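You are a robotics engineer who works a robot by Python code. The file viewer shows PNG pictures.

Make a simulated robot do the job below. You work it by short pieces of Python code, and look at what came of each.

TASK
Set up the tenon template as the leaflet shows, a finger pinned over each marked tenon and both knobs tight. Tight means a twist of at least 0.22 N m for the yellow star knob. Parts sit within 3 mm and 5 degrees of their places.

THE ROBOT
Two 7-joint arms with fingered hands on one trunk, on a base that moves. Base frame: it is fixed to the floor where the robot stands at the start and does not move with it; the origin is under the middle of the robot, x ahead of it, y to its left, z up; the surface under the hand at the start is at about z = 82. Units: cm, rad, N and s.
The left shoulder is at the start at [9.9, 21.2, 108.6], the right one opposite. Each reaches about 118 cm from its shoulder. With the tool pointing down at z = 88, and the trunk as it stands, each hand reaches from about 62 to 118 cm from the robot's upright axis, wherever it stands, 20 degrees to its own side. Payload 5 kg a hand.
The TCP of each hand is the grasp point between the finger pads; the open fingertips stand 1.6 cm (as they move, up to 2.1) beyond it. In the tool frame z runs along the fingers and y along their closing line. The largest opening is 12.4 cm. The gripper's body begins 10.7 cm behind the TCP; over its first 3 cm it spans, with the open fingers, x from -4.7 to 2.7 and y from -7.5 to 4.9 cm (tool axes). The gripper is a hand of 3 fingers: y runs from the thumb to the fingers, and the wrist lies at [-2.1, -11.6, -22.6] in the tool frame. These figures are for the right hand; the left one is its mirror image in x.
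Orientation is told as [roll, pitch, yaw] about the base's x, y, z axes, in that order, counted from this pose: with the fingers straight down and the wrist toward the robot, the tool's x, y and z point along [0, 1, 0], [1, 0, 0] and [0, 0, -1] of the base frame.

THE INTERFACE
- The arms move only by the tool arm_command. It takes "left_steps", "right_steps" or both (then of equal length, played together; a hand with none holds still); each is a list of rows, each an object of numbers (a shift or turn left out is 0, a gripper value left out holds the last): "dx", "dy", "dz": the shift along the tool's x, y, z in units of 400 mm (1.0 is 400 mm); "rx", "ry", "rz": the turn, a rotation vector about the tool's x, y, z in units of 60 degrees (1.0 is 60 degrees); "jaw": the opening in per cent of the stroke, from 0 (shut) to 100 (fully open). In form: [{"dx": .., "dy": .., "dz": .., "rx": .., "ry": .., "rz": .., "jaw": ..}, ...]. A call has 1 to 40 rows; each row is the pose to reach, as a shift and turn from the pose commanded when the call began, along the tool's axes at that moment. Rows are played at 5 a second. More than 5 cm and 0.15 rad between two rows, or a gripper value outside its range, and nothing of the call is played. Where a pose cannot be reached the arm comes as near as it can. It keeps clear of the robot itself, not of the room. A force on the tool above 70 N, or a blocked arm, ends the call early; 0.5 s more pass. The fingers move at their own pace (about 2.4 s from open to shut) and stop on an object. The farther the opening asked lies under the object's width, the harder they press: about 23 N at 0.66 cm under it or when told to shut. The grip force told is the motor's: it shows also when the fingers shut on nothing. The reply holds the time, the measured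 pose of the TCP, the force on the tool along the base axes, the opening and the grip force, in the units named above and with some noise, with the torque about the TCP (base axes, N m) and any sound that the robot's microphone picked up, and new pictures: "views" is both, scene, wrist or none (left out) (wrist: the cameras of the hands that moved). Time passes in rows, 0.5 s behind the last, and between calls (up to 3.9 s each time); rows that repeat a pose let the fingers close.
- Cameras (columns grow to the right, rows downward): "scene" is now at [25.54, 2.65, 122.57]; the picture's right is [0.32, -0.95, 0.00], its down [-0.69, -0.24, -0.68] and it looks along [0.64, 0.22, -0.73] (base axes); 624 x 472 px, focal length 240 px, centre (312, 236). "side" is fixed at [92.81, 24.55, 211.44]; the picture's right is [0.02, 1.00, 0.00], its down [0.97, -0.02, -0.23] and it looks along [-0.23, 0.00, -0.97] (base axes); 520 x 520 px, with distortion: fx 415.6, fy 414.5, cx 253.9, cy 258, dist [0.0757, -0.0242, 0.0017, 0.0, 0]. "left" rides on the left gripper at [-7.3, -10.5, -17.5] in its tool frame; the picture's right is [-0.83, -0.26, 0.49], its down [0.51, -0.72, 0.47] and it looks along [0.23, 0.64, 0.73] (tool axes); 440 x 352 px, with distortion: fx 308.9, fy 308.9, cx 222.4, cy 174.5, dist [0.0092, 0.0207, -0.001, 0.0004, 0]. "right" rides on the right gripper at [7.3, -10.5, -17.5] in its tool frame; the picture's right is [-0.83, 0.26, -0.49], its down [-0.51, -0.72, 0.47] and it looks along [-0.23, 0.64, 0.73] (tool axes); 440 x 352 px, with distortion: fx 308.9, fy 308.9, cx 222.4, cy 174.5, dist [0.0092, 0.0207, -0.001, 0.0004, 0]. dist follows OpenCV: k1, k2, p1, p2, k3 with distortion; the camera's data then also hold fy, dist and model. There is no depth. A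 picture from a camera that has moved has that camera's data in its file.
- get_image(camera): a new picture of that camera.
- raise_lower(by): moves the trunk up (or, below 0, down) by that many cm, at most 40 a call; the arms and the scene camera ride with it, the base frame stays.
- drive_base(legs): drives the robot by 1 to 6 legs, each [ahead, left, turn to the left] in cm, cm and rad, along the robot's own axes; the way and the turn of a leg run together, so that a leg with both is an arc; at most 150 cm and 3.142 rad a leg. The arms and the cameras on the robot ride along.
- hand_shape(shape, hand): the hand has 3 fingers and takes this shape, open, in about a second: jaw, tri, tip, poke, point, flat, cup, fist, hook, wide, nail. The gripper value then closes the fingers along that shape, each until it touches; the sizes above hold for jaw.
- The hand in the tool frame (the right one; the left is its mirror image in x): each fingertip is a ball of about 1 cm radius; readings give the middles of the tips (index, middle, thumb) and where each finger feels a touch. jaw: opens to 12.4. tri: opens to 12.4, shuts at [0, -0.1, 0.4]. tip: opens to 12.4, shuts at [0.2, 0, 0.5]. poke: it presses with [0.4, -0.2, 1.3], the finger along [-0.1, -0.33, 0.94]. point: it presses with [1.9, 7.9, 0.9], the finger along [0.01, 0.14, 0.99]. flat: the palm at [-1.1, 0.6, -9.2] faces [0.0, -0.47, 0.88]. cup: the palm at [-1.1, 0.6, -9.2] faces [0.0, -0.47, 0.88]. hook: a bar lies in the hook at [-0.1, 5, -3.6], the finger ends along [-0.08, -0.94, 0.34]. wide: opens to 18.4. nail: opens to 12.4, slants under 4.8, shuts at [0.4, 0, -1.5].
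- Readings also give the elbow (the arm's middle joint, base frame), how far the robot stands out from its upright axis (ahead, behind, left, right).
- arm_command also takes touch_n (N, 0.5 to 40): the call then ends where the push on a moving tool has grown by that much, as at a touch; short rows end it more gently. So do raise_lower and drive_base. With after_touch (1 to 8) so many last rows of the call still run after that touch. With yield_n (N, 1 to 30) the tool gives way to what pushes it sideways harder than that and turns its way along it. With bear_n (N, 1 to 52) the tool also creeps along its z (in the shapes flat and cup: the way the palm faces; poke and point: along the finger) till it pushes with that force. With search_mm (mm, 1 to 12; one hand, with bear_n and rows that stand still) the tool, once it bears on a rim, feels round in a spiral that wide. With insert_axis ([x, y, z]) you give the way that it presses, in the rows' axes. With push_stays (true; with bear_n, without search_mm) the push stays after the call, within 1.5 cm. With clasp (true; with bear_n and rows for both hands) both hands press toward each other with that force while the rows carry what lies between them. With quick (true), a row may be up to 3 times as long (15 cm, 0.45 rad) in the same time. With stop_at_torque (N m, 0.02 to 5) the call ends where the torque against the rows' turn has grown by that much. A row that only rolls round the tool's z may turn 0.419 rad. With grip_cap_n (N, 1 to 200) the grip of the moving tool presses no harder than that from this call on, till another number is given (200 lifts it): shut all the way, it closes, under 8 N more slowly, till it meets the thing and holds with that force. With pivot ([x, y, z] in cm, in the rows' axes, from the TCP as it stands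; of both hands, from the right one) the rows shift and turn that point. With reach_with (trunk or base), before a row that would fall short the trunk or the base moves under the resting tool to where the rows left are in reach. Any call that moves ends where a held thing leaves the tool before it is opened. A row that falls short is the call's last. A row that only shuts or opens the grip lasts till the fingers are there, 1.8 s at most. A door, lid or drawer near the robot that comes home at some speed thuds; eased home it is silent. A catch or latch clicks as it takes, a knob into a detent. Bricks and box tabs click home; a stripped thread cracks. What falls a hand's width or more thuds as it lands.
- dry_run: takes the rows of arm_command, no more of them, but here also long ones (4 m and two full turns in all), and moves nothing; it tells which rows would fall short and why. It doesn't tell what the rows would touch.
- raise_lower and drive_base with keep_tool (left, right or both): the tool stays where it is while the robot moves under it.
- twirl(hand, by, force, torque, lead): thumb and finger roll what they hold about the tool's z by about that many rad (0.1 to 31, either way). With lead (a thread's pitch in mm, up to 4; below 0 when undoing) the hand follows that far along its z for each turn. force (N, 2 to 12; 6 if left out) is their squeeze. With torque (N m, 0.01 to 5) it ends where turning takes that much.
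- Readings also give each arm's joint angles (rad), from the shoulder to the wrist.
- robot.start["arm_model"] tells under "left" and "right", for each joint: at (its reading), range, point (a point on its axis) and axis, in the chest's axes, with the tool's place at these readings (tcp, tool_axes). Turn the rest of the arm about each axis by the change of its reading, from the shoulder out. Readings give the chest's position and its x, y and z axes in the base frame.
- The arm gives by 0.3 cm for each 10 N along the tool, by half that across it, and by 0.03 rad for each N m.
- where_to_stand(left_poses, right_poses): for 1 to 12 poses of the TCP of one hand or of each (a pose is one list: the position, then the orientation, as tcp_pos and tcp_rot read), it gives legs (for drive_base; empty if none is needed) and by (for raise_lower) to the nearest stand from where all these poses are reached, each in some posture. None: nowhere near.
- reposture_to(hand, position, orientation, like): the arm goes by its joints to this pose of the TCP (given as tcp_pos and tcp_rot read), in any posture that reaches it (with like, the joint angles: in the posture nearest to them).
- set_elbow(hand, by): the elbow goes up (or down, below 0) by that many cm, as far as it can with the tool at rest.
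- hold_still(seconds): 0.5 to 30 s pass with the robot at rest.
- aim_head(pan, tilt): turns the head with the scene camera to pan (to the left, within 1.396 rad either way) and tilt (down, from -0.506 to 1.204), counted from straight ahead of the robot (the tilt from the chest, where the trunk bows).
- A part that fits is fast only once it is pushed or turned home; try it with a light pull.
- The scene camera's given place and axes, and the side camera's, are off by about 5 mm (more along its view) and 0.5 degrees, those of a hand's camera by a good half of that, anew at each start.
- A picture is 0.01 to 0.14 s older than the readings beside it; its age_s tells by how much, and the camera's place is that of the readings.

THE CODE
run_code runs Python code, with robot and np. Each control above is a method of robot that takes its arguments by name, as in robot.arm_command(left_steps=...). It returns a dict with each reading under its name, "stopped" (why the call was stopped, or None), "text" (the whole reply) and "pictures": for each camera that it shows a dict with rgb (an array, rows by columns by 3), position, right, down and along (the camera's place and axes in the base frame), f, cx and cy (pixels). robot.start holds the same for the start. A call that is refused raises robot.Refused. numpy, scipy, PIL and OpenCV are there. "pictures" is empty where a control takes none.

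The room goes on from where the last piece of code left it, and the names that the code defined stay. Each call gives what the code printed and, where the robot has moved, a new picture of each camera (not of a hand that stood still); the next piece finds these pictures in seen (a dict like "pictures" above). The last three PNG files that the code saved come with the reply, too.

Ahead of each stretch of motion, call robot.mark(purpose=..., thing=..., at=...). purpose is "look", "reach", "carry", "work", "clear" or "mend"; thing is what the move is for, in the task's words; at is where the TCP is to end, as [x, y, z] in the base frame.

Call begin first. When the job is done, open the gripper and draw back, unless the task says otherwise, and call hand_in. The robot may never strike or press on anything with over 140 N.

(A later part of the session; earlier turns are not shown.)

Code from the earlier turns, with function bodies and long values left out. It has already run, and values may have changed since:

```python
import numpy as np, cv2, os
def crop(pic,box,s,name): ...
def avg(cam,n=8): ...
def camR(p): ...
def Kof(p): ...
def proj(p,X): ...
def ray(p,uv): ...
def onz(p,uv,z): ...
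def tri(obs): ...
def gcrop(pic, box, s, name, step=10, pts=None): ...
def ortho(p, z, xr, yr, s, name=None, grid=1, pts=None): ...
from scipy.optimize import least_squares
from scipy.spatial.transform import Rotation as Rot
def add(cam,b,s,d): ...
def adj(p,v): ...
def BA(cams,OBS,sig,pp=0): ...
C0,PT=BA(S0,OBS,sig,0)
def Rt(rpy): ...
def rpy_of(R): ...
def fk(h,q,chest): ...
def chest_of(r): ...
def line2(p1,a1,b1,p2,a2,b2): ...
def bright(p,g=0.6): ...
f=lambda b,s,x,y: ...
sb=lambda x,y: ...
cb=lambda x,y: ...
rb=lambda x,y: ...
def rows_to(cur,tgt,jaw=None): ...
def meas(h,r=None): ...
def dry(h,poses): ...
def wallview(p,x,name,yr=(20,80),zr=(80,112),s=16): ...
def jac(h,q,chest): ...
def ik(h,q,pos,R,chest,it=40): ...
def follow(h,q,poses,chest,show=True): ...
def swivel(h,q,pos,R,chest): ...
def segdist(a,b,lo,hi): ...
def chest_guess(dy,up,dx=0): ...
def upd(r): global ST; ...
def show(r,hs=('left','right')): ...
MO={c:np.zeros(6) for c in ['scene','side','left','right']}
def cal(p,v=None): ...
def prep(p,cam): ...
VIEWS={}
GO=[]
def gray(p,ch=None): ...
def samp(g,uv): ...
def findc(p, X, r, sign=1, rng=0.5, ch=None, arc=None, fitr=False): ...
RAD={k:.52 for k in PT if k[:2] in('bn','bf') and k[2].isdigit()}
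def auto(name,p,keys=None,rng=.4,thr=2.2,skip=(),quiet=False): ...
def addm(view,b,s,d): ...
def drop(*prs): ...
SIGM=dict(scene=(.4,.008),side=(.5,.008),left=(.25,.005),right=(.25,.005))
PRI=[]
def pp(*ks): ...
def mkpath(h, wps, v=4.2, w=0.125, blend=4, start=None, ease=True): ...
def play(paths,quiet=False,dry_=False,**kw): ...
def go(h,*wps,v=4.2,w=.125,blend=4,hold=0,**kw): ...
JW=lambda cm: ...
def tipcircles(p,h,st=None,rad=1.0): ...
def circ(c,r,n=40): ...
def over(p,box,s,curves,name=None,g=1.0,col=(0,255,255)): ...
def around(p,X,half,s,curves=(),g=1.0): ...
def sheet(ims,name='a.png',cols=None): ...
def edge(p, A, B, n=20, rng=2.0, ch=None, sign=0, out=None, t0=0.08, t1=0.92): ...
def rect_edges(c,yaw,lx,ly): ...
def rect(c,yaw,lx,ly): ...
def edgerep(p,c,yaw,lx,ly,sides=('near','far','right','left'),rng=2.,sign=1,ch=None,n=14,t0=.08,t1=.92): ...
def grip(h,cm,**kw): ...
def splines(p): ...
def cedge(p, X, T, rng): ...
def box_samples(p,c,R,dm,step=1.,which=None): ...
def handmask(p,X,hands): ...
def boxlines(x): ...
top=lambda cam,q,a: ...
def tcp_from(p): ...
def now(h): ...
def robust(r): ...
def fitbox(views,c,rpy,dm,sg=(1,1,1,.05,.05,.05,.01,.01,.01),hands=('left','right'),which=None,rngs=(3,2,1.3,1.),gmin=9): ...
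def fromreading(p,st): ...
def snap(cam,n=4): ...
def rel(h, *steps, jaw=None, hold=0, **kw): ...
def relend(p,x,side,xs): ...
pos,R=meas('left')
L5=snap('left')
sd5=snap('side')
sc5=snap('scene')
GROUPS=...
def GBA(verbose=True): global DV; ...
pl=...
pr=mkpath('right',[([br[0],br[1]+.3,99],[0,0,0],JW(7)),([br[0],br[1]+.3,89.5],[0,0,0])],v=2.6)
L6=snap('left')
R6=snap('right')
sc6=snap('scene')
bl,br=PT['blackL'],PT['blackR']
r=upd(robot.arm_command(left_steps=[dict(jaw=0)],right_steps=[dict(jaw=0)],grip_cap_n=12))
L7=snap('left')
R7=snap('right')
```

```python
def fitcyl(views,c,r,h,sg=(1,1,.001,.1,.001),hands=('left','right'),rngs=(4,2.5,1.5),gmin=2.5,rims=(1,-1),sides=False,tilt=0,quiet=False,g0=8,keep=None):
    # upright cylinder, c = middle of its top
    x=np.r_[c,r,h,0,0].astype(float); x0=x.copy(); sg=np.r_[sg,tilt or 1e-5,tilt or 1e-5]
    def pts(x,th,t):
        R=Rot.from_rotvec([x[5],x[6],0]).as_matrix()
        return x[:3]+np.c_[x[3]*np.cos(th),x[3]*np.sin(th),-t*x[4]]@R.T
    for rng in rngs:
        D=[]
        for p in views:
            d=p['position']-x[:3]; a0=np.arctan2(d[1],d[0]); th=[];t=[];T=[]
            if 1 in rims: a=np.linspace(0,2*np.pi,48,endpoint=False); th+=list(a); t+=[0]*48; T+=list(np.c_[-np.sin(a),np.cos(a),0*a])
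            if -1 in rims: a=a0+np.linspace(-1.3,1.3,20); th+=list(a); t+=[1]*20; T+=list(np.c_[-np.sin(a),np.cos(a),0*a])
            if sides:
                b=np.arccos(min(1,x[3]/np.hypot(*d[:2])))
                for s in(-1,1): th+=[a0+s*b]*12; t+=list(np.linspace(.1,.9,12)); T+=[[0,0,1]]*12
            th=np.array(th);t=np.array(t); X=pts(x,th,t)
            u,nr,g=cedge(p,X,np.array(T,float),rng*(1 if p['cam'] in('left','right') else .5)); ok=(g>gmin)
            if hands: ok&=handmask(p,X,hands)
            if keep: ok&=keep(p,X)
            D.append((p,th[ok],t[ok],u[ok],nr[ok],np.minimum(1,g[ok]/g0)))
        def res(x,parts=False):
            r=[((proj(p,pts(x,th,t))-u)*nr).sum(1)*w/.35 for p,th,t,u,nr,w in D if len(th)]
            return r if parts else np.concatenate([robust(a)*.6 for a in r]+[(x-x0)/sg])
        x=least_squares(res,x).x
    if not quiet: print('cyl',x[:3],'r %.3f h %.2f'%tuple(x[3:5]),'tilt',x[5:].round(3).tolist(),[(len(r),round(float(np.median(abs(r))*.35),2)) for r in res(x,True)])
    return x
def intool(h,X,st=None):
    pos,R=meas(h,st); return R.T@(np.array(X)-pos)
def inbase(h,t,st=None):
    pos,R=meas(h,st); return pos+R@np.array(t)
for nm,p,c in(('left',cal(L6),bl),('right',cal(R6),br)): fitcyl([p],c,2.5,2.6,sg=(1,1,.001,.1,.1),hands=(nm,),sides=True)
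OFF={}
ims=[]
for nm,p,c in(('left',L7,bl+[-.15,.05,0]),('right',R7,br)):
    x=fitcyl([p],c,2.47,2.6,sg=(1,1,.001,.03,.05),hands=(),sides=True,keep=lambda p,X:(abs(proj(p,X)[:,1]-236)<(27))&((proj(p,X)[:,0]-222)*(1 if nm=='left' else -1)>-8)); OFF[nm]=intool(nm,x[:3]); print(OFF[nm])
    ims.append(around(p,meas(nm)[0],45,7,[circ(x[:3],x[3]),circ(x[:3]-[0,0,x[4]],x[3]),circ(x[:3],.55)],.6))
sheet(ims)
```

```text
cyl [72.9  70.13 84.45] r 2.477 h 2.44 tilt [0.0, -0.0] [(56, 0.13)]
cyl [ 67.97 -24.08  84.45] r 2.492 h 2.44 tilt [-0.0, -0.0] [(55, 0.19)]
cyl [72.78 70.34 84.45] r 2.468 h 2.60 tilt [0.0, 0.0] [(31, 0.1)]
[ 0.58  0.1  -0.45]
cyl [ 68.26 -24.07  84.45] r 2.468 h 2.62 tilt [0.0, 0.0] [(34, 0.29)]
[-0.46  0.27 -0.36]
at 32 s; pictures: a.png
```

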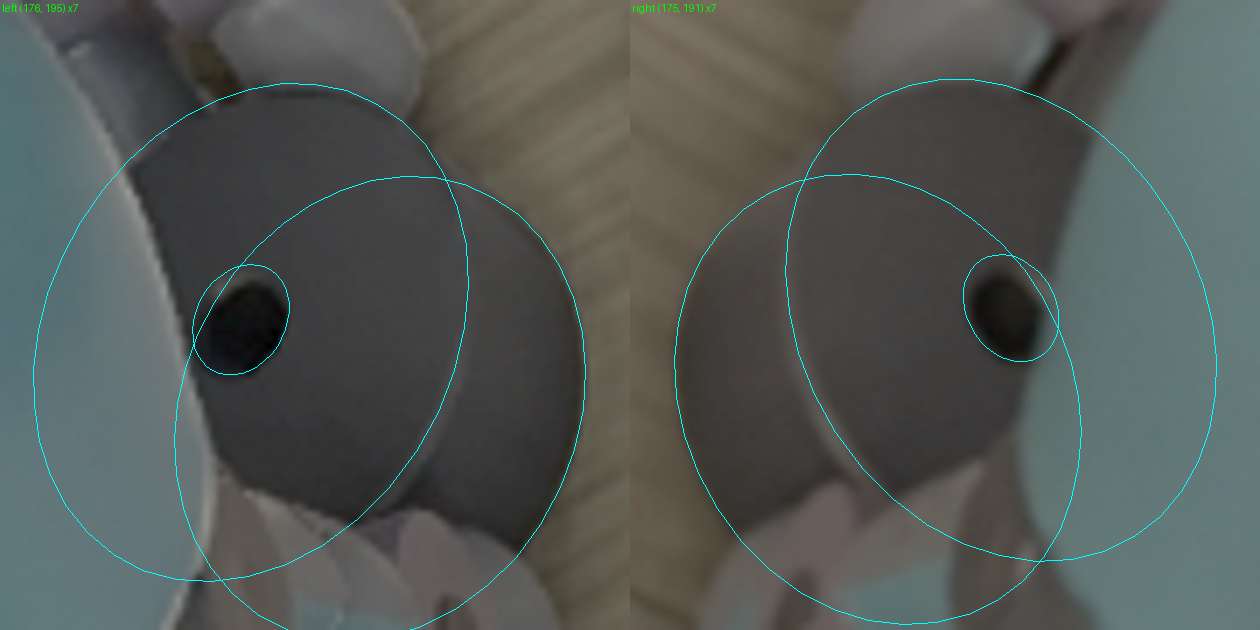

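```python
sL,sR=PT['studLt'],PT['studRt']
def tcp_for(h,X,off,rpy=(0,0,0)): return np.array(X)-Rt(rpy)@np.array(off)
tl=tcp_for('left',[sL[0],sL[1],100.2],OFF['left']); tr=tcp_for('right',[sR[0],sR[1],100.2],OFF['right'])
pl=mkpath('left',[([72.7,69.8,96],[0,0,0]),([72.6,62,101],[0,0,0]),(tl,[0,0,0])],v=2.6)
pr=mkpath('right',[([68,-23.6,95],[0,0,0]),([71,0,101],[0,0,0]),(tr,[0,0,0])])
robot.mark(purpose='carry',thing='black spacers',at=[float(tl[0]),float(tl[1]),85.7])
r=play({'left':pl+[pl[-1]],'right':pr+[pr[-1]]})
L8=snap('left'); R8=snap('right'); sd8=snap('side'); sc8=snap('scene')
def studlines(s,z0=83.6): return [circ(s,.4),circ([s[0],s[1],z0],.4)]
sheet([around(L8,sL-[0,0,1],60,6,studlines(sL)+[circ(inbase('left',OFF['left']),2.47)],.6),around(R8,sR-[0,0,1],60,6,studlines(sR)+[circ(inbase('right',OFF['right']),2.47)]+tipcircles(R8,'right',rad=.85),.6)])
```

```text
t=34.9 stop=None
 l pos [72.33, 53.98, 99.76] rot [-0.005, 0.003, 0.001] F [0.1, -0.2, -0.9] T [0.0, 0.02, -0.01] gap 3.9 grip 11.7 elb [25.0, 73.0, 103.0] q [1.16, 1.07, -0.31, 1.92, 0.99, -1.48, 0.46] tips [[-0.87, 2.68, 0.51], [1.52, 2.98, 0.47], [-0.01, -3.3, 0.33]]
 r pos [72.86, 11.93, 99.73] rot [0.0, 0.002, -0.006] F [0.1, 0.8, -0.1] T [0.02, 0.0, -0.04] gap 4.03 grip 11.5 elb [50.0, -31.0, 109.0] q [1.78, 0.49, -1.16, 1.96, -2.37, 1.74, -1.92] tips [[0.91, 2.6, 0.57], [-1.71, 2.87, 0.38], [0.02, -3.25, 0.26]]
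  | left_touch: [[-0.68, 2.05, 0.52], [1.33, 2.04, 0.54], [0.25, -2.45, 0.41]] | right_touch: [[0.57, 2.05, 0.53], [-1.5, 2.14, 0.36], [-0.06, -2.51, 0.31]] | left joints allow a turn about the tool's z of: [3.316, -2.443] | right joints allow a turn about the tool's z of: [5.236, -0.873]
at 35 s; pictures: scene, right, left, side, a.png
```

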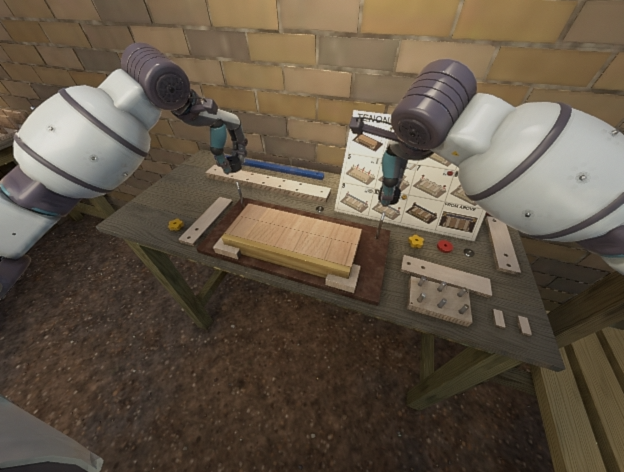

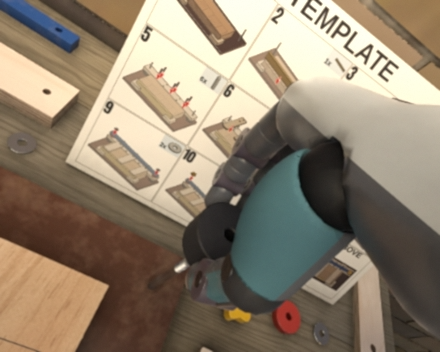

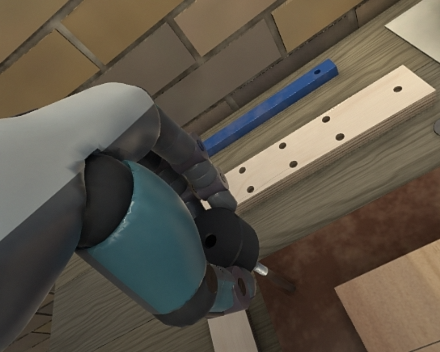

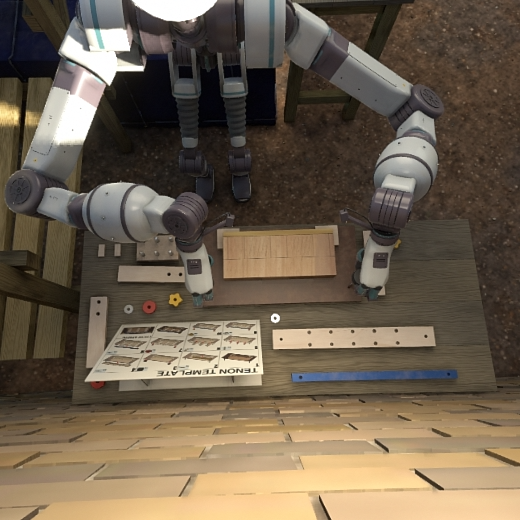

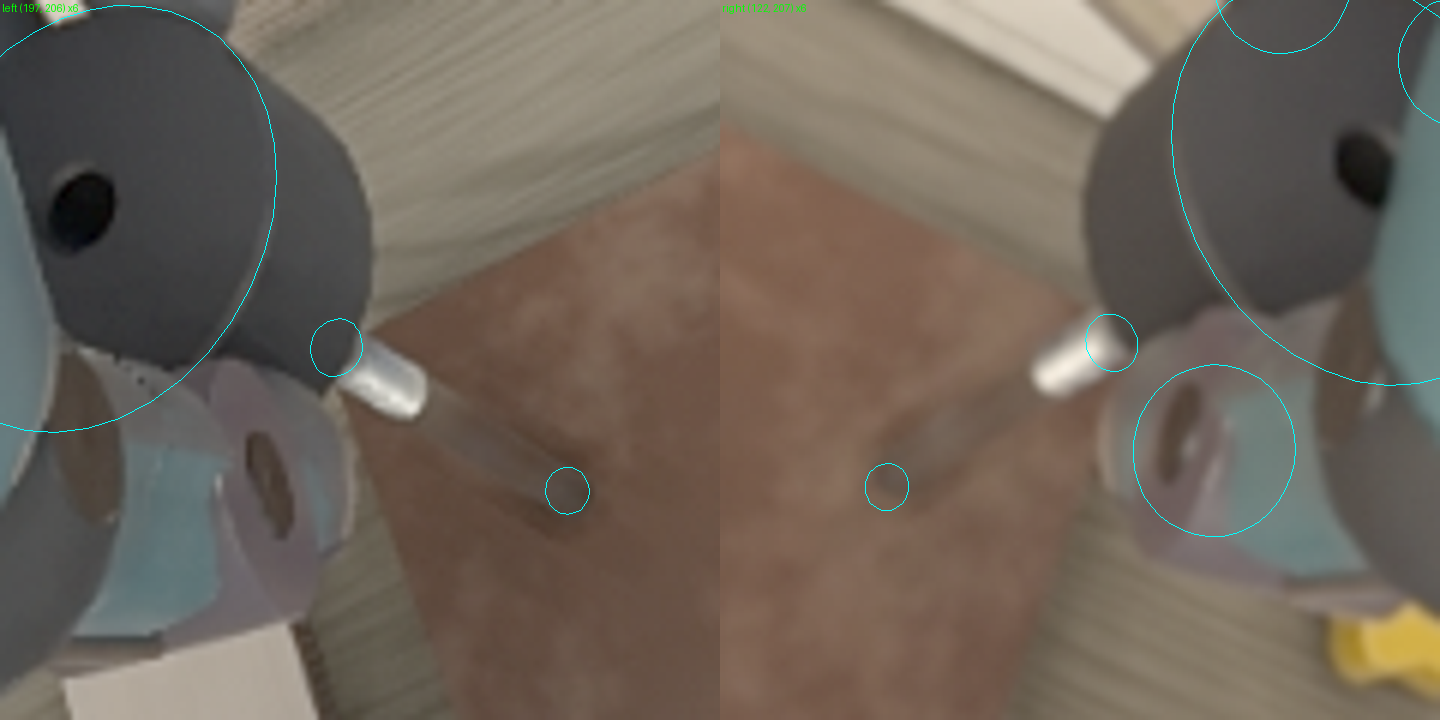

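```python
RAD_OFF={'blackL','blackR'}
def corner(p,name,k,d1,d2,rng=2.5):
    X=PT[k]; L=[]
    for d in(d1,d2):
        d=np.array(d,float); Q=X+np.outer(np.linspace(.5,3.5,8),d); u,nr,g=cedge(p,Q,np.tile(d,(8,1)),rng); u=u[g>10]
        if len(u)<5: return
        m=u.mean(0); n=np.linalg.svd(u-m)[2][1]; L.append((n,n@m))
    uv=np.linalg.solve([L[0][0],L[1][0]],[L[0][1],L[1][1]]); GO[:]=[o for o in GO if not(o[0]==name and o[1]==k)]; GO.append((name,k,uv)); print(name,k,uv-proj(p,X)[0])
auto('left8',L8,keys=['barR','blueR','bf0','bn0','bf1','bn1','bf2','bn2']); auto('right8',R8,keys=['barR','blueR','redA'])
corner(L8,'left8','wpfl',[-1,0,0],[0,-1,0]); corner(R8,'right8','wpfr',[-1,0,0],[0,1,0])
GBA(); pp('studRt','studLt','studRb'); print({k:DV[k][:3].round(2).tolist() for k in('left8','right8')})
def calv(name): return cal(VIEWS[name],MO[VIEWS[name]['cam']]+DV[name])
sc8=cal(sc8); ims=[]
for nm,p in(('left',cal(L8)),('right',cal(R8))):
    kp=lambda p,X:((abs(proj(p,X)[:,1]-236)<27)&((proj(p,X)[:,0]-222)*(1 if nm=='left' else -1)>-8)) if p['cam']==nm else np.ones(len(X),bool)
    x=fitcyl([p],inbase(nm,OFF[nm]),2.47,2.6,sg=(1,1,.001,.001,.001),hands=(),sides=True,keep=kp); print(nm,intool(nm,x[:3]))
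    ims.append(around(sc8,x[:3]-[0,0,4],22,14,[circ(x[:3],2.47),circ(x[:3]-[0,0,2.6],2.47)]+studlines(PT['studLt' if nm=='left' else 'studRt']),.6))
sheet(ims)
```

```text
left8 barR(-0.20,-0.05|10.0) blueR(-0.22,-0.08|5.2) bf0(-0.19,-0.08|9.9) bn0(-0.18,-0.08|9.6) bf1(-0.21,-0.07|9.4) bn1(-0.19,-0.08|8.9) bf2(-0.19,-0.10|8.5) bn2(-0.20,-0.10|8.7)
right8 barR(0.07,-0.07|7.7) blueR(0.03,-0.16|4.0) redA(0.03,-0.04|3.9)
left8 wpfl [1.08 1.58]
right8 wpfr [ 1.16 -0.89]
scene [-0.52  0.21  0.91] [-0.41  0.1   0.17] +- [0.18 0.16 0.14]
side [ 0.29  0.25 -0.27] [-0.11  0.02 -0.24] +- [0.25 0.31 0.16]
left [-0.    0.01  0.18] [-0.03  0.27 -0.25] +- [0.15 0.15 0.13]
right [ 0.28  0.35 -0.24] [-0.34 -0.22 -0.01] +- [0.16 0.15 0.13]
cost 54 n 812 bad [] abs sd [0.18 0.17 0.13]
studRt [72.8  11.54 93.37]  studLt [72.65 54.49 93.37]  studRb [73.07 11.51 83.6 ]
{'left8': [-0.07, -0.06, 0.04], 'right8': [-0.02, 0.01, -0.04]}
cyl [ 72.53  54.57 100.21] r 2.470 h 2.60 tilt [0.0, -0.0] [(29, 0.14)]
left [ 0.59  0.19 -0.45]
cyl [ 73.12  11.43 100.09] r 2.470 h 2.60 tilt [-0.0, -0.0] [(32, 0.21)]
right [-0.5   0.26 -0.36]
at 35 s; pictures: a.png
```

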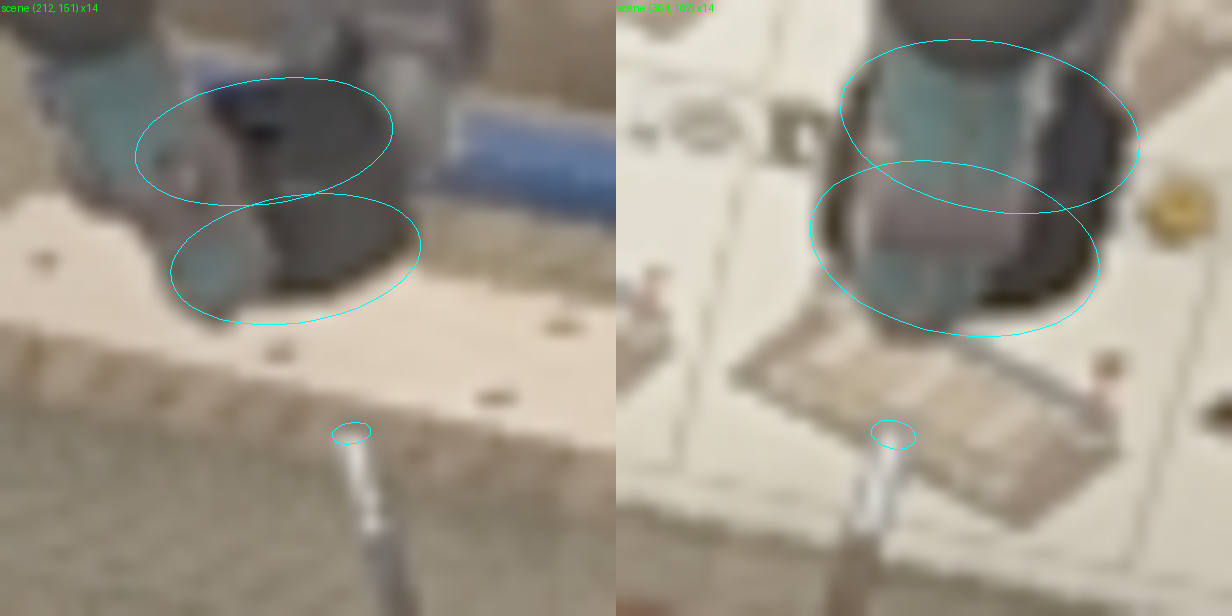

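```python
L8=snap('left',6); R8=snap('right',6); sc8=snap('scene',4); auto('scene8',sc8,keys=['barL','barR','bn0','bf0','bn1','bf1','bn4','fA1','fA2','fB1','fB2','fC1','fC2','knobR','knobL','redA'],rng=.5)
ims=[]; CY={}
def cyllines(x,r=None):
    R=Rot.from_rotvec([x[5],x[6],0]).as_matrix(); return [x[:3]+circ([0,0,z],r or x[3])@R.T for z in(0,-x[4])]
for nm,p in(('left',L8),('right',R8)):
    c=inbase(nm,OFF[nm]); u0=proj(sc8,c)[0]
    kp=lambda p,X:((abs(proj(p,X)[:,1]-236)<27)&((proj(p,X)[:,0]-222)*(1 if nm=='left' else -1)>-8)) if p['cam']==nm else ((proj(p,X)[:,0]>u0[0]+1)|((proj(p,X)[:,0]<u0[0]-10)&(nm=='right')))&(X[:,2]<c[2]-.5)
    x=fitcyl([p,sc8],c-[0,0,.05],2.48,2.45,sg=(1,1,.15,.001,.03),hands=(),sides=True,keep=kp,tilt=.06); CY[nm]=x; print(nm,intool(nm,x[:3]))
    ims+=[around(sc8,x[:3]-[0,0,2],17,14,cyllines(x),.6),around(p,x[:3]-[0,0,1],48,5,cyllines(x),.5)]
sheet(ims)
```

```text
scene8 barL(0.16,0.13|5.3) barR(0.07,-0.01|6.0) bn0(0.07,-0.02|6.9) bf0(0.00,-0.02|6.8) bn1(0.08,-0.01|6.8) bf1(0.05,-0.03|6.4) bn4(0.08,0.01|5.6) fA1(0.01,-0.03|6.6) fA2(0.02,-0.02|6.8) fB1(0.30,-0.04|6.8) fB2(0.31,-0.04|6.7) fC1(-0.00,0.02|6.5) fC2(0.04,0.02|6.5) knobR(0.02,-0.04|6.1) knobL(0.04,-0.01|4.7) redA(0.05,-0.02|4.7)
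cyl [ 72.36  54.5  100.4 ] r 2.480 h 2.44 tilt [-0.004, -0.001] [(28, 0.08), (19, 0.24)]
left [ 0.52  0.02 -0.64]
cyl [ 73.01  11.5  100.19] r 2.480 h 2.44 tilt [-0.02, 0.004] [(32, 0.08), (31, 0.35)]
right [-0.42  0.15 -0.46]
at 35 s; pictures: a.png
```

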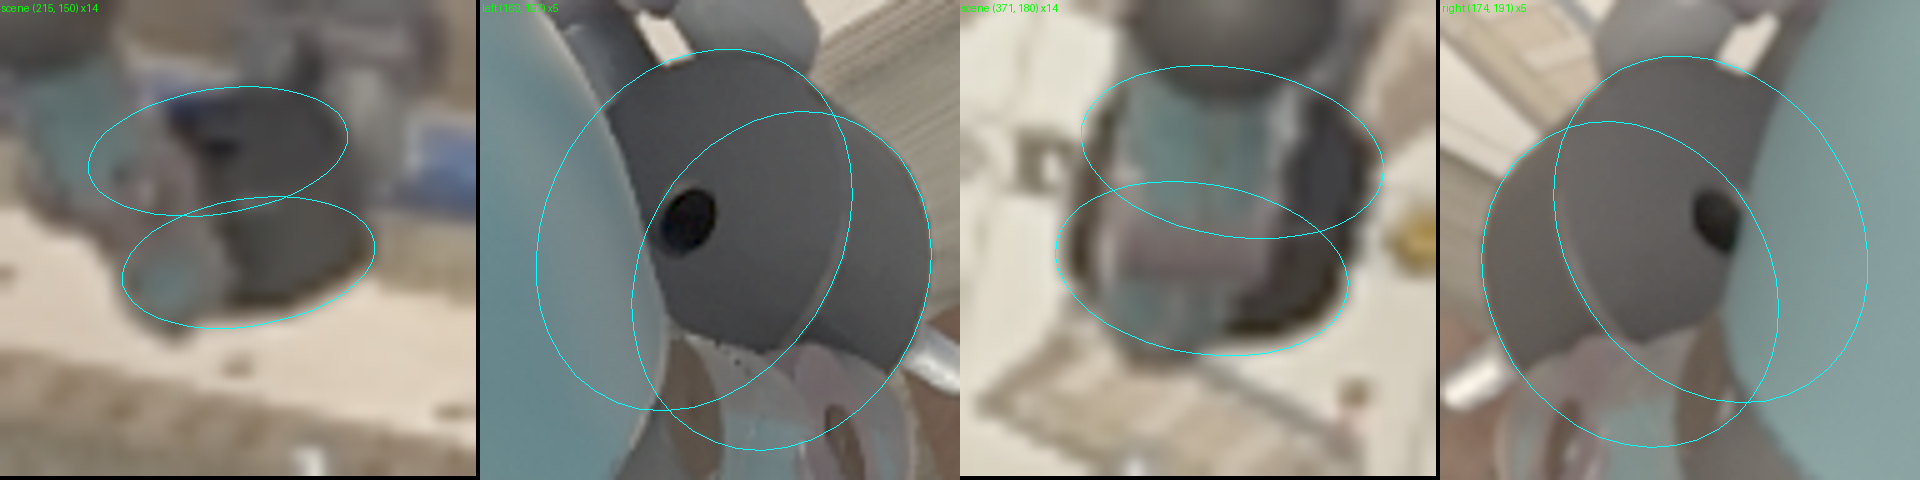

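```python
drop(('scene8','fB1'),('scene8','fB2'))
pl,_=meas('left'); pr,_=meas('right')
tl=pl+[.17,-.04,0]; tr=pr+[-.13,.04,0]
r=play({'left':mkpath('left',[([tl[0],tl[1],95.9],[0,0,0])],v=2),'right':mkpath('right',[([tr[0],tr[1],96.0],[0,0,0])],v=2)})
print('want',tl,tr)
robot.mark(purpose='work',thing='black spacer on the left stud',at=[float(tl[0]),float(tl[1]),85.6])
r=go('left',([tl[0],tl[1],95.5],[0,0,0]),([tl[0],tl[1],93.8],[0,0,0]),v=.35,blend=0,touch_n=5,hold=1)
```

```text
t=36.2 stop=None
 l pos [72.72, 54.06, 95.79] rot [0.005, -0.003, 0.002] F [-0.3, 0.1, -0.3] T [0.02, -0.01, 0.03] gap 3.9 grip 11.8 elb [24.0, 73.0, 101.0] q [1.09, 1.06, -0.32, 1.92, 0.95, -1.41, 0.46] tips [[-0.87, 2.68, 0.51], [1.52, 2.98, 0.47], [-0.01, -3.3, 0.33]]
 r pos [72.72, 11.92, 96.17] rot [0.002, 0.002, -0.006] F [-0.4, 0.9, -0.5] T [-0.01, 0.0, 0.01] gap 4.03 grip 11.7 elb [49.0, -31.0, 107.0] q [1.74, 0.51, -1.19, 1.97, -2.42, 1.69, -1.9] tips [[0.91, 2.6, 0.57], [-1.71, 2.87, 0.38], [0.02, -3.25, 0.26]]
  | left_touch: [[-0.73, 1.97, 0.5], [1.34, 2.16, 0.53], [0.24, -2.56, 0.43]] | right_touch: [[0.63, 2.06, 0.52], [-1.49, 2.12, 0.36], [-0.07, -2.5, 0.29]] | left joints allow a turn about the tool's z of: [3.491, -2.443] | right joints allow a turn about the tool's z of: [5.236, -0.873]
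want [72.5  53.94 99.76] [72.73 11.97 99.73]
t=38.1 stop=None
 l pos [72.5, 53.83, 94.01] rot [0.003, 0.006, -0.002] F [0.5, 1.6, -0.4] T [0.01, -0.02, -0.05] gap 3.9 grip 11.5 elb [23.0, 73.0, 101.0] q [1.06, 1.06, -0.32, 1.92, 0.94, -1.39, 0.47] tips [[-0.87, 2.68, 0.51], [1.52, 2.98, 0.47], [0.0, -3.24, 0.25]]
  | left_touch: [[-0.63, 2.03, 0.49], [1.29, 2.23, 0.45], [0.21, -2.51, 0.33]] | right_touch: [[0.45, 1.94, 0.5], [-1.38, 2.08, 0.39], [-0.06, -2.48, 0.37]] | left joints allow a turn about the tool's z of: [3.491, -2.443]
at 38 s; pictures: scene, right, left, side
```

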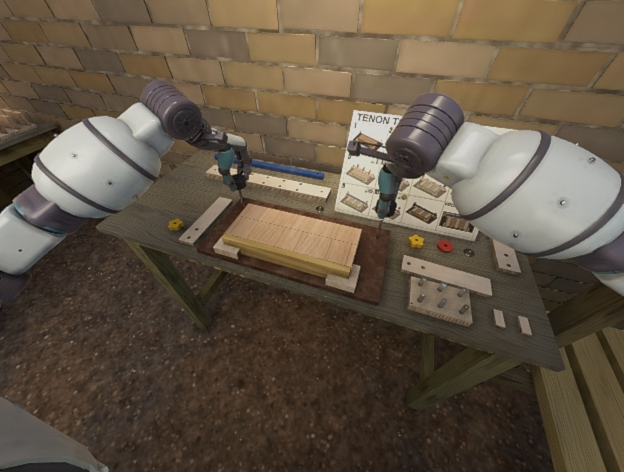

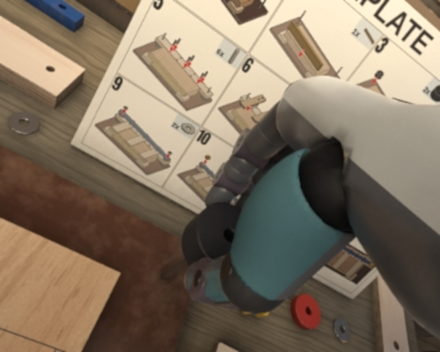

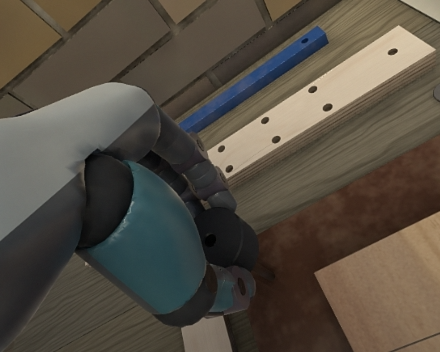

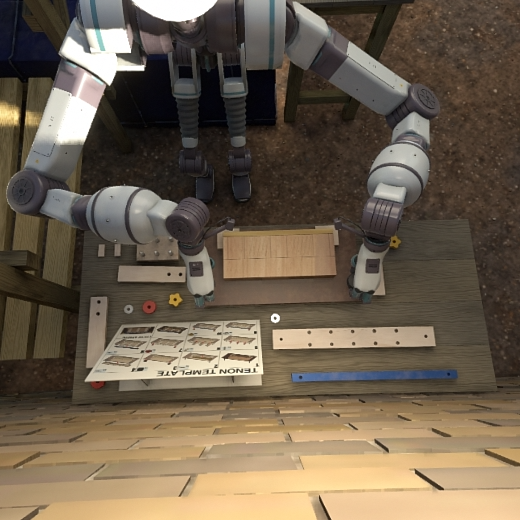

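```python
r=go('left',([72.52,53.92,85.0],[0,0,0]),v=.5,touch_n=7)
robot.mark(purpose='work',thing='black spacer on the right stud',at=[float(tr[0]),float(tr[1]),85.6])
r=go('right',([tr[0],tr[1],95.6],[0,0,0]),([tr[0],tr[1],93.8],[0,0,0]),v=.35,blend=0,touch_n=5,hold=1)
```

```text
t=42.8 stop=stopped in row 21 (left hand): the force on the tool changed by as much as was asked; the commanded pose now lies on the row's line, as far along as the tool got
 l pos [72.68, 54.14, 85.72] rot [-0.002, -0.006, 0.002] F [-0.1, -0.7, 0.7] T [-0.03, -0.01, 0.01] gap 3.96 grip 11.6 elb [21.0, 72.0, 98.0] q [0.94, 1.05, -0.34, 1.89, 0.86, -1.23, 0.48] tips [[-0.91, 2.61, 0.43], [1.5, 2.79, 0.37], [-0.09, -3.28, 0.31]]
  | left_touch: [[-0.66, 1.98, 0.48], [1.31, 2.1, 0.35], [0.12, -2.52, 0.29]] | right_touch: [[0.59, 2.03, 0.49], [-1.41, 2.13, 0.5], [-0.03, -2.54, 0.37]] | left joints allow a turn about the tool's z of: [3.491, -1.222] | stopped in row 21 (left hand): the force on the tool changed by as much as was asked; the commanded pose now lies on the row's line, as far along as the tool got
t=44.4 stop=stopped in row 6 (right hand): the force on the tool changed by as much as was asked; the commanded pose now lies on the row's line, as far along as the tool got
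 r pos [72.78, 12.06, 95.32] rot [0.002, 0.001, 0.002] F [0.6, 0.1, 0.5] T [0.02, -0.04, 0.0] gap 3.83 grip 11.9 elb [49.0, -31.0, 106.0] q [1.74, 0.51, -1.2, 1.96, -2.43, 1.68, -1.91] tips [[0.83, 2.6, 0.48], [-1.5, 2.83, 0.53], [0.04, -3.27, 0.4]]
  | left_touch: [[-0.63, 2.0, 0.46], [1.39, 2.12, 0.4], [0.17, -2.44, 0.28]] | right_touch: [[0.49, 2.0, 0.45], [-1.49, 2.11, 0.47], [-0.04, -2.49, 0.43]] | right joints allow a turn about the tool's z of: [5.236, -0.873] | stopped in row 6 (right hand): the force on the tool changed by as much as was asked; the commanded pose now lies on the row's line, as far along as the tool got
at 44 s; pictures: scene, right, left, side
```

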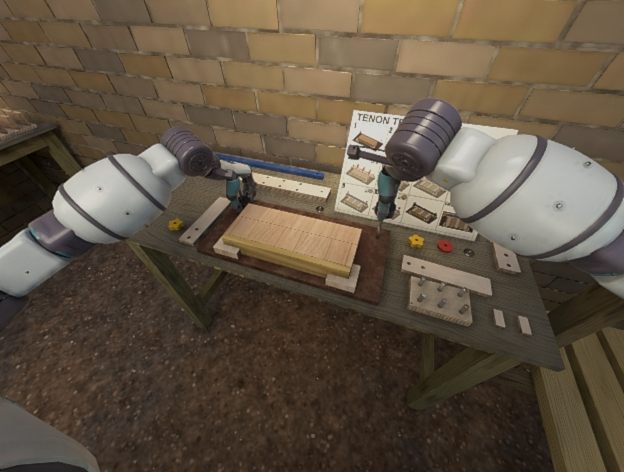

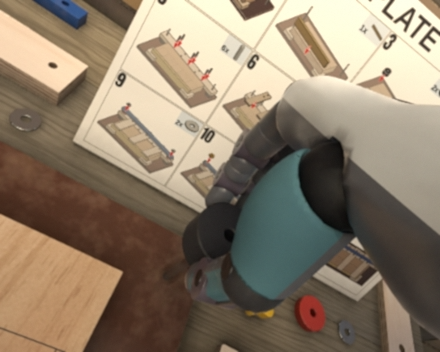

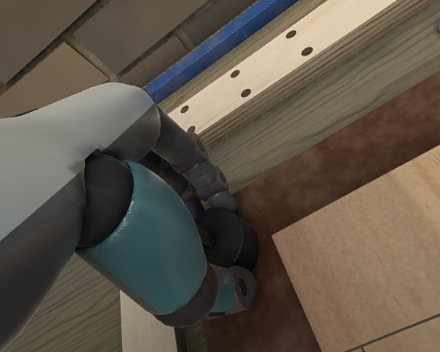

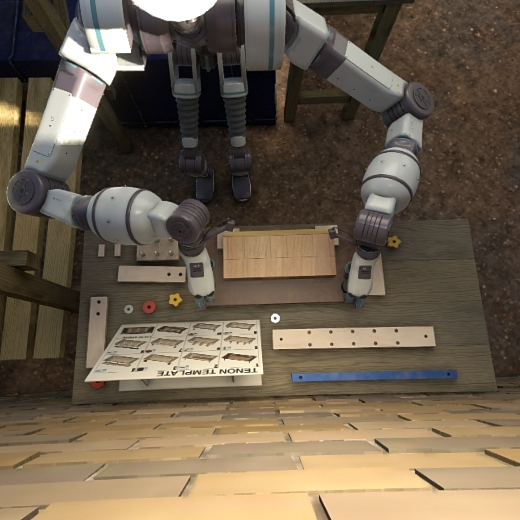

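```python
r=rel('right',(0.1,0,0),hold=0,quiet=True) if 0 else None
r=upd(robot.arm_command(right_steps=[{}]*4,bear_n=6,search_mm=4)); show(r,('right',))
```

```text
t=56.6 stop=None
 r pos [72.77, 12.03, 87.35] rot [0.002, 0.001, 0.002] F [1.1, 1.3, -0.9] T [-0.04, 0.0, -0.02] gap 3.77 grip 11.9 elb [47.0, -32.0, 103.0] q [1.66, 0.52, -1.27, 1.94, -2.52, 1.58, -1.88] tips [[0.83, 2.6, 0.48], [-1.5, 2.83, 0.53], [0.04, -3.27, 0.4]]
  | left_mean force: [-0.64, -1.65, 1.55] | left_touch: [[-0.61, 2.07, 0.5], [1.28, 2.08, 0.47], [0.23, -2.46, 0.43]] | right_mean force: [1.84, 1.06, -0.05] | right_touch: [[0.47, 1.98, 0.52], [-1.37, 2.12, 0.54], [0.05, -2.5, 0.41]] | right joints allow a turn about the tool's z of: [5.061, -1.047]
at 57 s; pictures: scene, right, side
```

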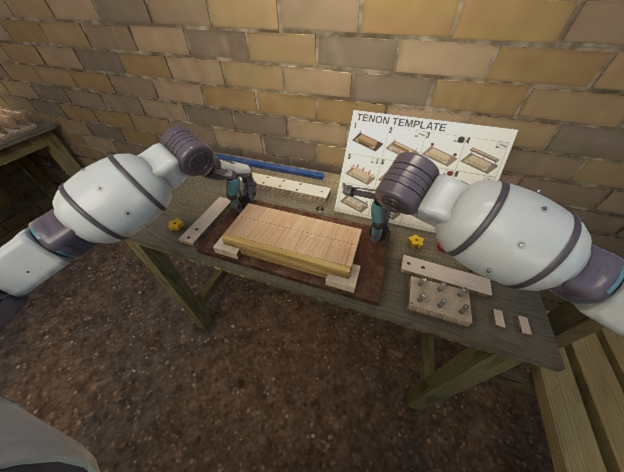

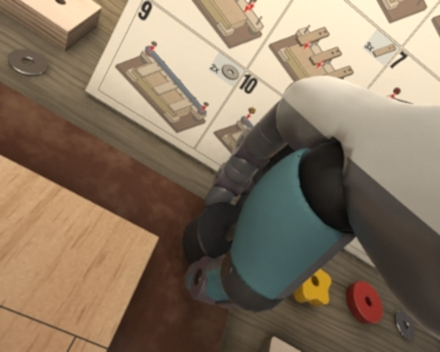

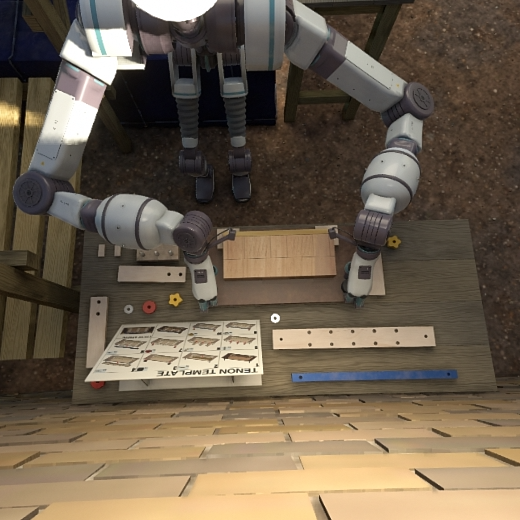

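```python
r=go('right',([72.85,12.08,85.2],[0,0,0]),v=.5,touch_n=6)
robot.mark(purpose='clear',thing='black spacers',at=[72.7,54.1,97.0])
r=upd(robot.arm_command(left_steps=[dict(jaw=JW(6))],right_steps=[dict(jaw=JW(6))])); show(r)
pl0,_=meas('left'); pr0,_=meas('right')
bc=(PT['barL']+PT['barR'])/2; byaw=-np.arctan2((PT['barL']-PT['barR'])[0],(PT['barL']-PT['barR'])[1]); print(bc,byaw)
pl=mkpath('left',[([pl0[0],pl0[1],98],[0,0,0]),([86,54.1,97.5],[0,0,0],JW(8)),([bc[0]+.1,bc[1]-.2,90],[0,0,byaw])],v=3,blend=2.5)
pr=mkpath('right',[([pr0[0],pr0[1],98.5],[0,0,0]),([57,-5,98],[0,0,0])],v=3,blend=2.5)
print(play({'left':pl,'right':pr},dry_=True))
robot.mark(purpose='reach',thing='template bar',at=[float(bc[0]),float(bc[1]),84.1])
r=play({'left':pl,'right':pr})
L9=snap('left'); R9=snap('right'); sd9=snap('side'); sc9=snap('scene')
auto('left9',L9,keys=['barL','barR','blueR','bf0','bn0','bf1','bn1','bf2','bn2']); auto('right9',R9,keys=['fA1','fA2','knobR','redA'])
sheet([around(sd9,PT['studLt']-[0,0,5],18,11),around(sd9,PT['studRt']-[0,0,5],18,11),around(sc9,PT['studLt']-[0,0,5],18,11,g=.7),around(sc9,PT['studRt']-[0,0,5],18,11,g=.7)])
```

```text
t=58.6 stop=stopped in row 7 (right hand): the force on the tool changed by as much as was asked; the commanded pose now lies on the row's line, as far along as the tool got
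 r pos [72.84, 11.91, 85.65] rot [0.002, 0.001, 0.002] F [1.0, 1.5, 1.7] T [-0.02, -0.05, 0.01] gap 3.93 grip 12.3 elb [47.0, -32.0, 102.0] q [1.64, 0.52, -1.29, 1.93, -2.55, 1.56, -1.87] tips [[0.83, 2.6, 0.48], [-1.52, 2.78, 0.48], [-0.04, -3.37, 0.22]]
  | left_touch: [[-0.58, 2.02, 0.44], [1.28, 2.01, 0.51], [0.3, -2.53, 0.35]] | right_touch: [[0.46, 1.88, 0.52], [-1.42, 2.06, 0.38], [-0.04, -2.52, 0.27]] | right joints allow a turn about the tool's z of: [5.061, -1.047] | stopped in row 7 (right hand): the force on the tool changed by as much as was asked; the commanded pose now lies on the row's line, as far along as the tool got
t=60.1 stop=None
 l pos [72.68, 53.95, 85.71] rot [-0.002, -0.006, 0.002] F [-0.2, -0.3, 0.4] T [0.0, -0.03, -0.01] gap 5.76 grip 0.0 elb [21.0, 73.0, 99.0] q [0.94, 1.05, -0.34, 1.89, 0.86, -1.24, 0.48] tips [[-0.83, 4.01, 0.51], [1.67, 3.9, 0.45], [-0.07, -4.17, 0.4]]
 r pos [72.69, 11.9, 85.69] rot [0.002, 0.003, 0.002] F [0.7, 0.2, 0.3] T [-0.02, -0.05, 0.0] gap 5.98 grip 0.0 elb [47.0, -32.0, 102.0] q [1.64, 0.53, -1.29, 1.93, -2.54, 1.56, -1.87] tips [[0.96, 4.05, 0.5], [-1.47, 3.91, 0.53], [0.02, -4.12, 0.39]]
  | left_mean force: [-0.19, -0.49, 0.31] | right_mean force: [0.71, 0.79, 0.56] | left joints allow a turn about the tool's z of: [3.491, -1.222] | right joints allow a turn about the tool's z of: [5.061, -1.047]
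[88.06 54.3  84.39] 0.000968005879446734
every row is in reach
t=63.4 stop=None
 l pos [88.19, 54.24, 90.02] rot [0.0, 0.002, 0.001] F [-0.1, -0.3, -0.5] T [-0.02, 0.0, 0.0] gap 8.2 grip 0.1 elb [35.0, 65.0, 99.0] q [1.35, 0.8, -0.5, 1.46, 0.82, -1.31, 0.26] tips [[-0.92, 4.84, 0.5], [1.58, 4.91, 0.47], [0.0, -5.07, 0.4]]
 r pos [56.93, -4.71, 98.19] rot [-0.002, -0.006, -0.004] F [0.4, -0.1, 0.9] T [0.01, -0.04, 0.04] gap 6.0 grip 0.1 elb [35.0, -48.0, 110.0] q [1.67, 0.97, -1.09, 2.46, -2.27, 1.7, -1.84] tips [[0.96, 4.05, 0.5], [-1.47, 3.91, 0.53], [0.02, -4.12, 0.39]]
  | left joints allow a turn about the tool's z of: [1.745, -1.396] | right joints allow a turn about the tool's z of: [5.061, -0.873]
left9 blueR(-0.02,0.07|5.5) bf0(0.01,0.05|9.7) bn0(0.02,0.05|10.0) bf1(0.01,0.03|9.1) bn1(0.02,0.02|8.9) bf2(0.01,-0.01|7.0) bn2(0.02,-0.01|7.4)
right9 fA1(0.05,0.14|6.6) fA2(0.03,0.13|6.3) knobR(0.06,0.13|5.4)
at 63 s; pictures: scene, right, left, side, a.png
```

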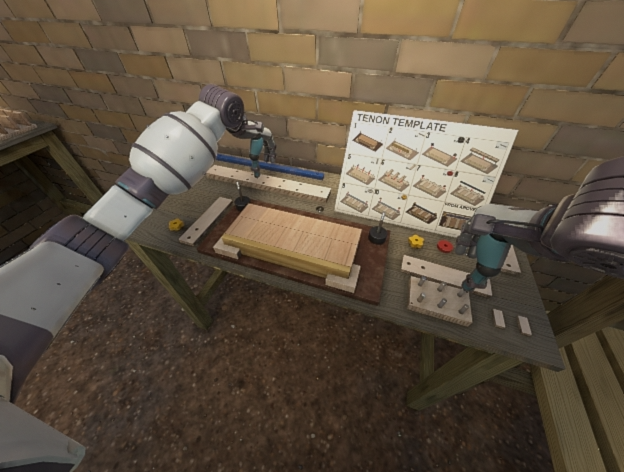

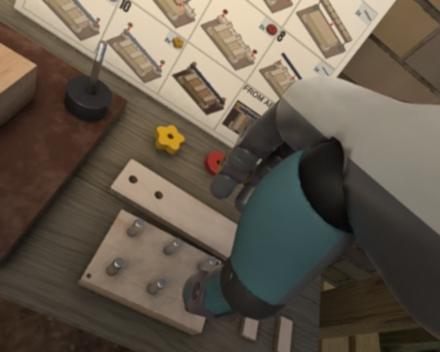

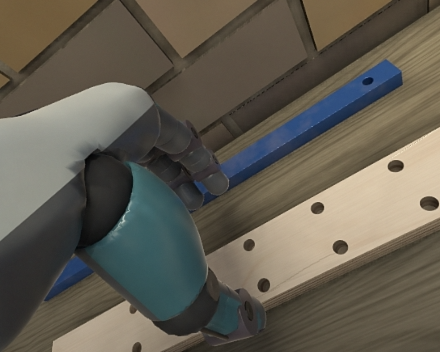

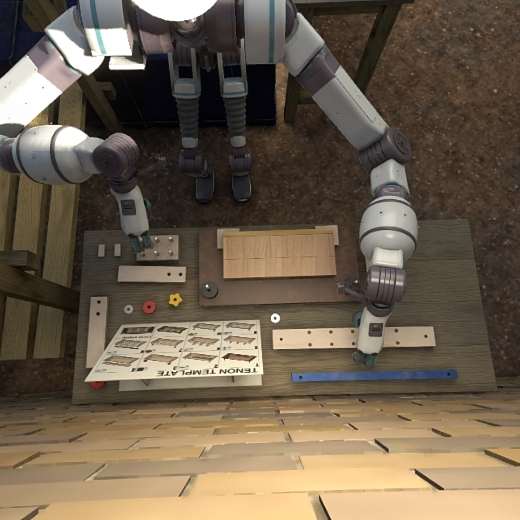

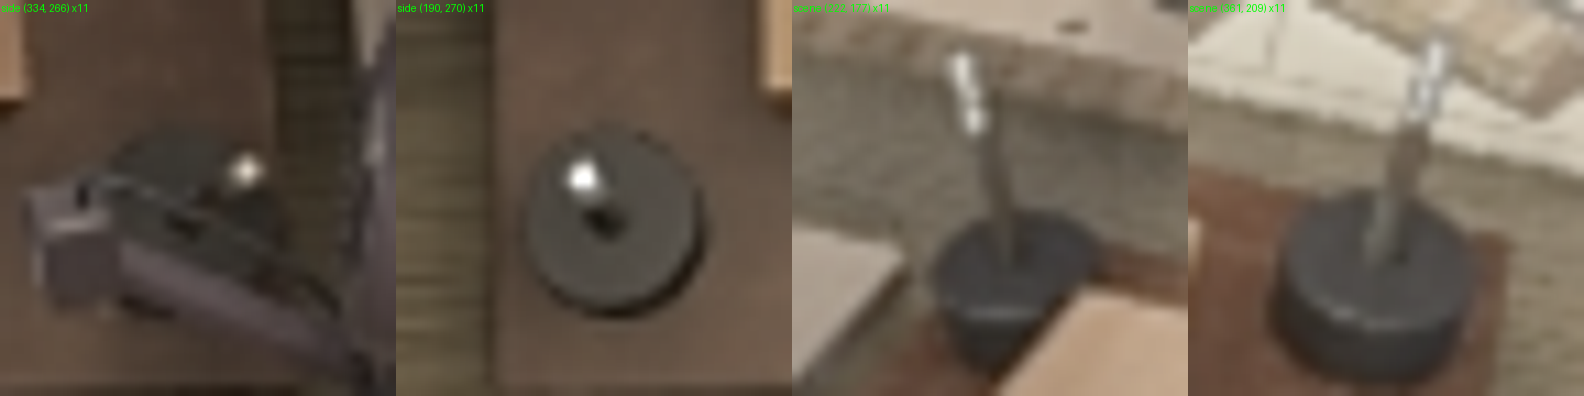

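```python
BAR0={k:PT[k].copy() for k in GROUPS[1]}
r=go('left',([bc[0]+.1,bc[1]-.2,84.1],[0,0,byaw]),v=2)
r=grip('left',0,grip_cap_n=200)
L10=snap('left')
for k in['bn0','bf0','bn1','bf1']: print(k,findc(L10,PT[k],.5,rng=.5)[0]-PT[k],end=' ')
OFFB=intool('left',bc); print(OFFB)
sc_=(PT['studLt']+PT['studRt'])/2; syaw=.0055
p0,_=meas('left'); t=tcp_for('left',[sc_[0],sc_[1],96.9],OFFB,[0,0,syaw])
robot.mark(purpose='carry',thing='template bar',at=[float(t[0]),float(t[1]),90.3])
r=go('left',([p0[0],p0[1],98],[0,0,0]),([77,51,98],[0,0,0]),([t[0],t[1]+2,98],[0,0,syaw]),(t,[0,0,syaw]),v=3,hold=2)
L11=snap('left'); sd11=snap('side'); sc11=snap('scene')
bcn=inbase('left',OFFB)
BH=fitbox([sd11,sc11,L11],bcn-[0,0,1.27],[0,0,syaw],[5.8,47.9,2.55],sg=(1,1,1,.05,.05,.05,.1,.2,.05))
sheet([around(sd11,bcn+[0,21.5,0],18,11,boxlines(BH)),around(sd11,bcn-[0,21.5,0],18,11,boxlines(BH)),around(sc11,PT['studLt'],18,11,boxlines(BH),g=.7),around(sc11,PT['studRt'],18,11,boxlines(BH),g=.7)])
```

```text
t=64.7 stop=None
 l pos [88.11, 54.06, 84.02] rot [0.0, 0.002, -0.001] F [0.0, -0.3, 0.1] T [-0.03, 0.01, -0.01] gap 8.2 grip 0.1 elb [34.0, 64.0, 96.0] q [1.27, 0.78, -0.5, 1.43, 0.78, -1.23, 0.26] tips [[-0.92, 4.84, 0.5], [1.58, 4.91, 0.47], [0.0, -5.07, 0.4]]
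  | left joints allow a turn about the tool's z of: [1.745, -2.618]
t=66.8 stop=None
 l pos [88.14, 54.06, 84.03] rot [0.0, 0.002, -0.001] F [0.0, -0.6, -0.9] T [-0.01, -0.03, 0.01] gap 5.03 grip 23.0 elb [34.0, 64.0, 96.0] q [1.27, 0.78, -0.5, 1.43, 0.78, -1.23, 0.26] tips [[-0.83, 3.22, 0.53], [1.49, 3.24, 0.48], [-0.09, -3.96, 0.27]]
  | left_mean force: [0.42, 0.0, 0.06] | left_touch: [[-0.8, 2.64, 0.46], [1.57, 2.57, 0.52], [-0.01, -3.23, 0.32]] | right_mean force: [-0.17, 0.06, -0.02] | left joints allow a turn about the tool's z of: [1.745, -2.618]
bn0 [-0.1   0.09  0.  ] bf0 [-0.1   0.08  0.  ] bn1 [-0.09  0.07  0.  ] bf1 [-0.1   0.07  0.  ] [ 0.24 -0.08 -0.36]
t=71.1 stop=None
 l pos [72.8, 32.72, 96.45] rot [-0.001, 0.0, 0.011] F [0.1, -1.0, -4.3] T [-0.01, -0.03, 0.01] gap 4.8 grip 23.2 elb [36.0, 63.0, 96.0] q [1.3, 0.75, -0.56, 2.07, 0.7, -1.7, 0.75] tips [[-0.87, 3.28, 0.45], [1.61, 3.3, 0.5], [-0.05, -4.04, 0.41]]
  | left_mean force: [0.01, -0.21, -4.47] | left_touch: [[-0.88, 2.64, 0.54], [1.45, 2.48, 0.49], [-0.06, -3.32, 0.44]] | right_mean force: [0.0, 0.29, -0.13] | left joints allow a turn about the tool's z of: [3.84, -1.92]
box c [72.64 32.97 95.47] rpy [0.0091, -0.0192, 0.0176] dim [ 5.74 47.89  2.52] [(61, 0.23), (57, 0.17), (21, 0.07)]
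at 71 s; pictures: scene, left, side, a.png
```

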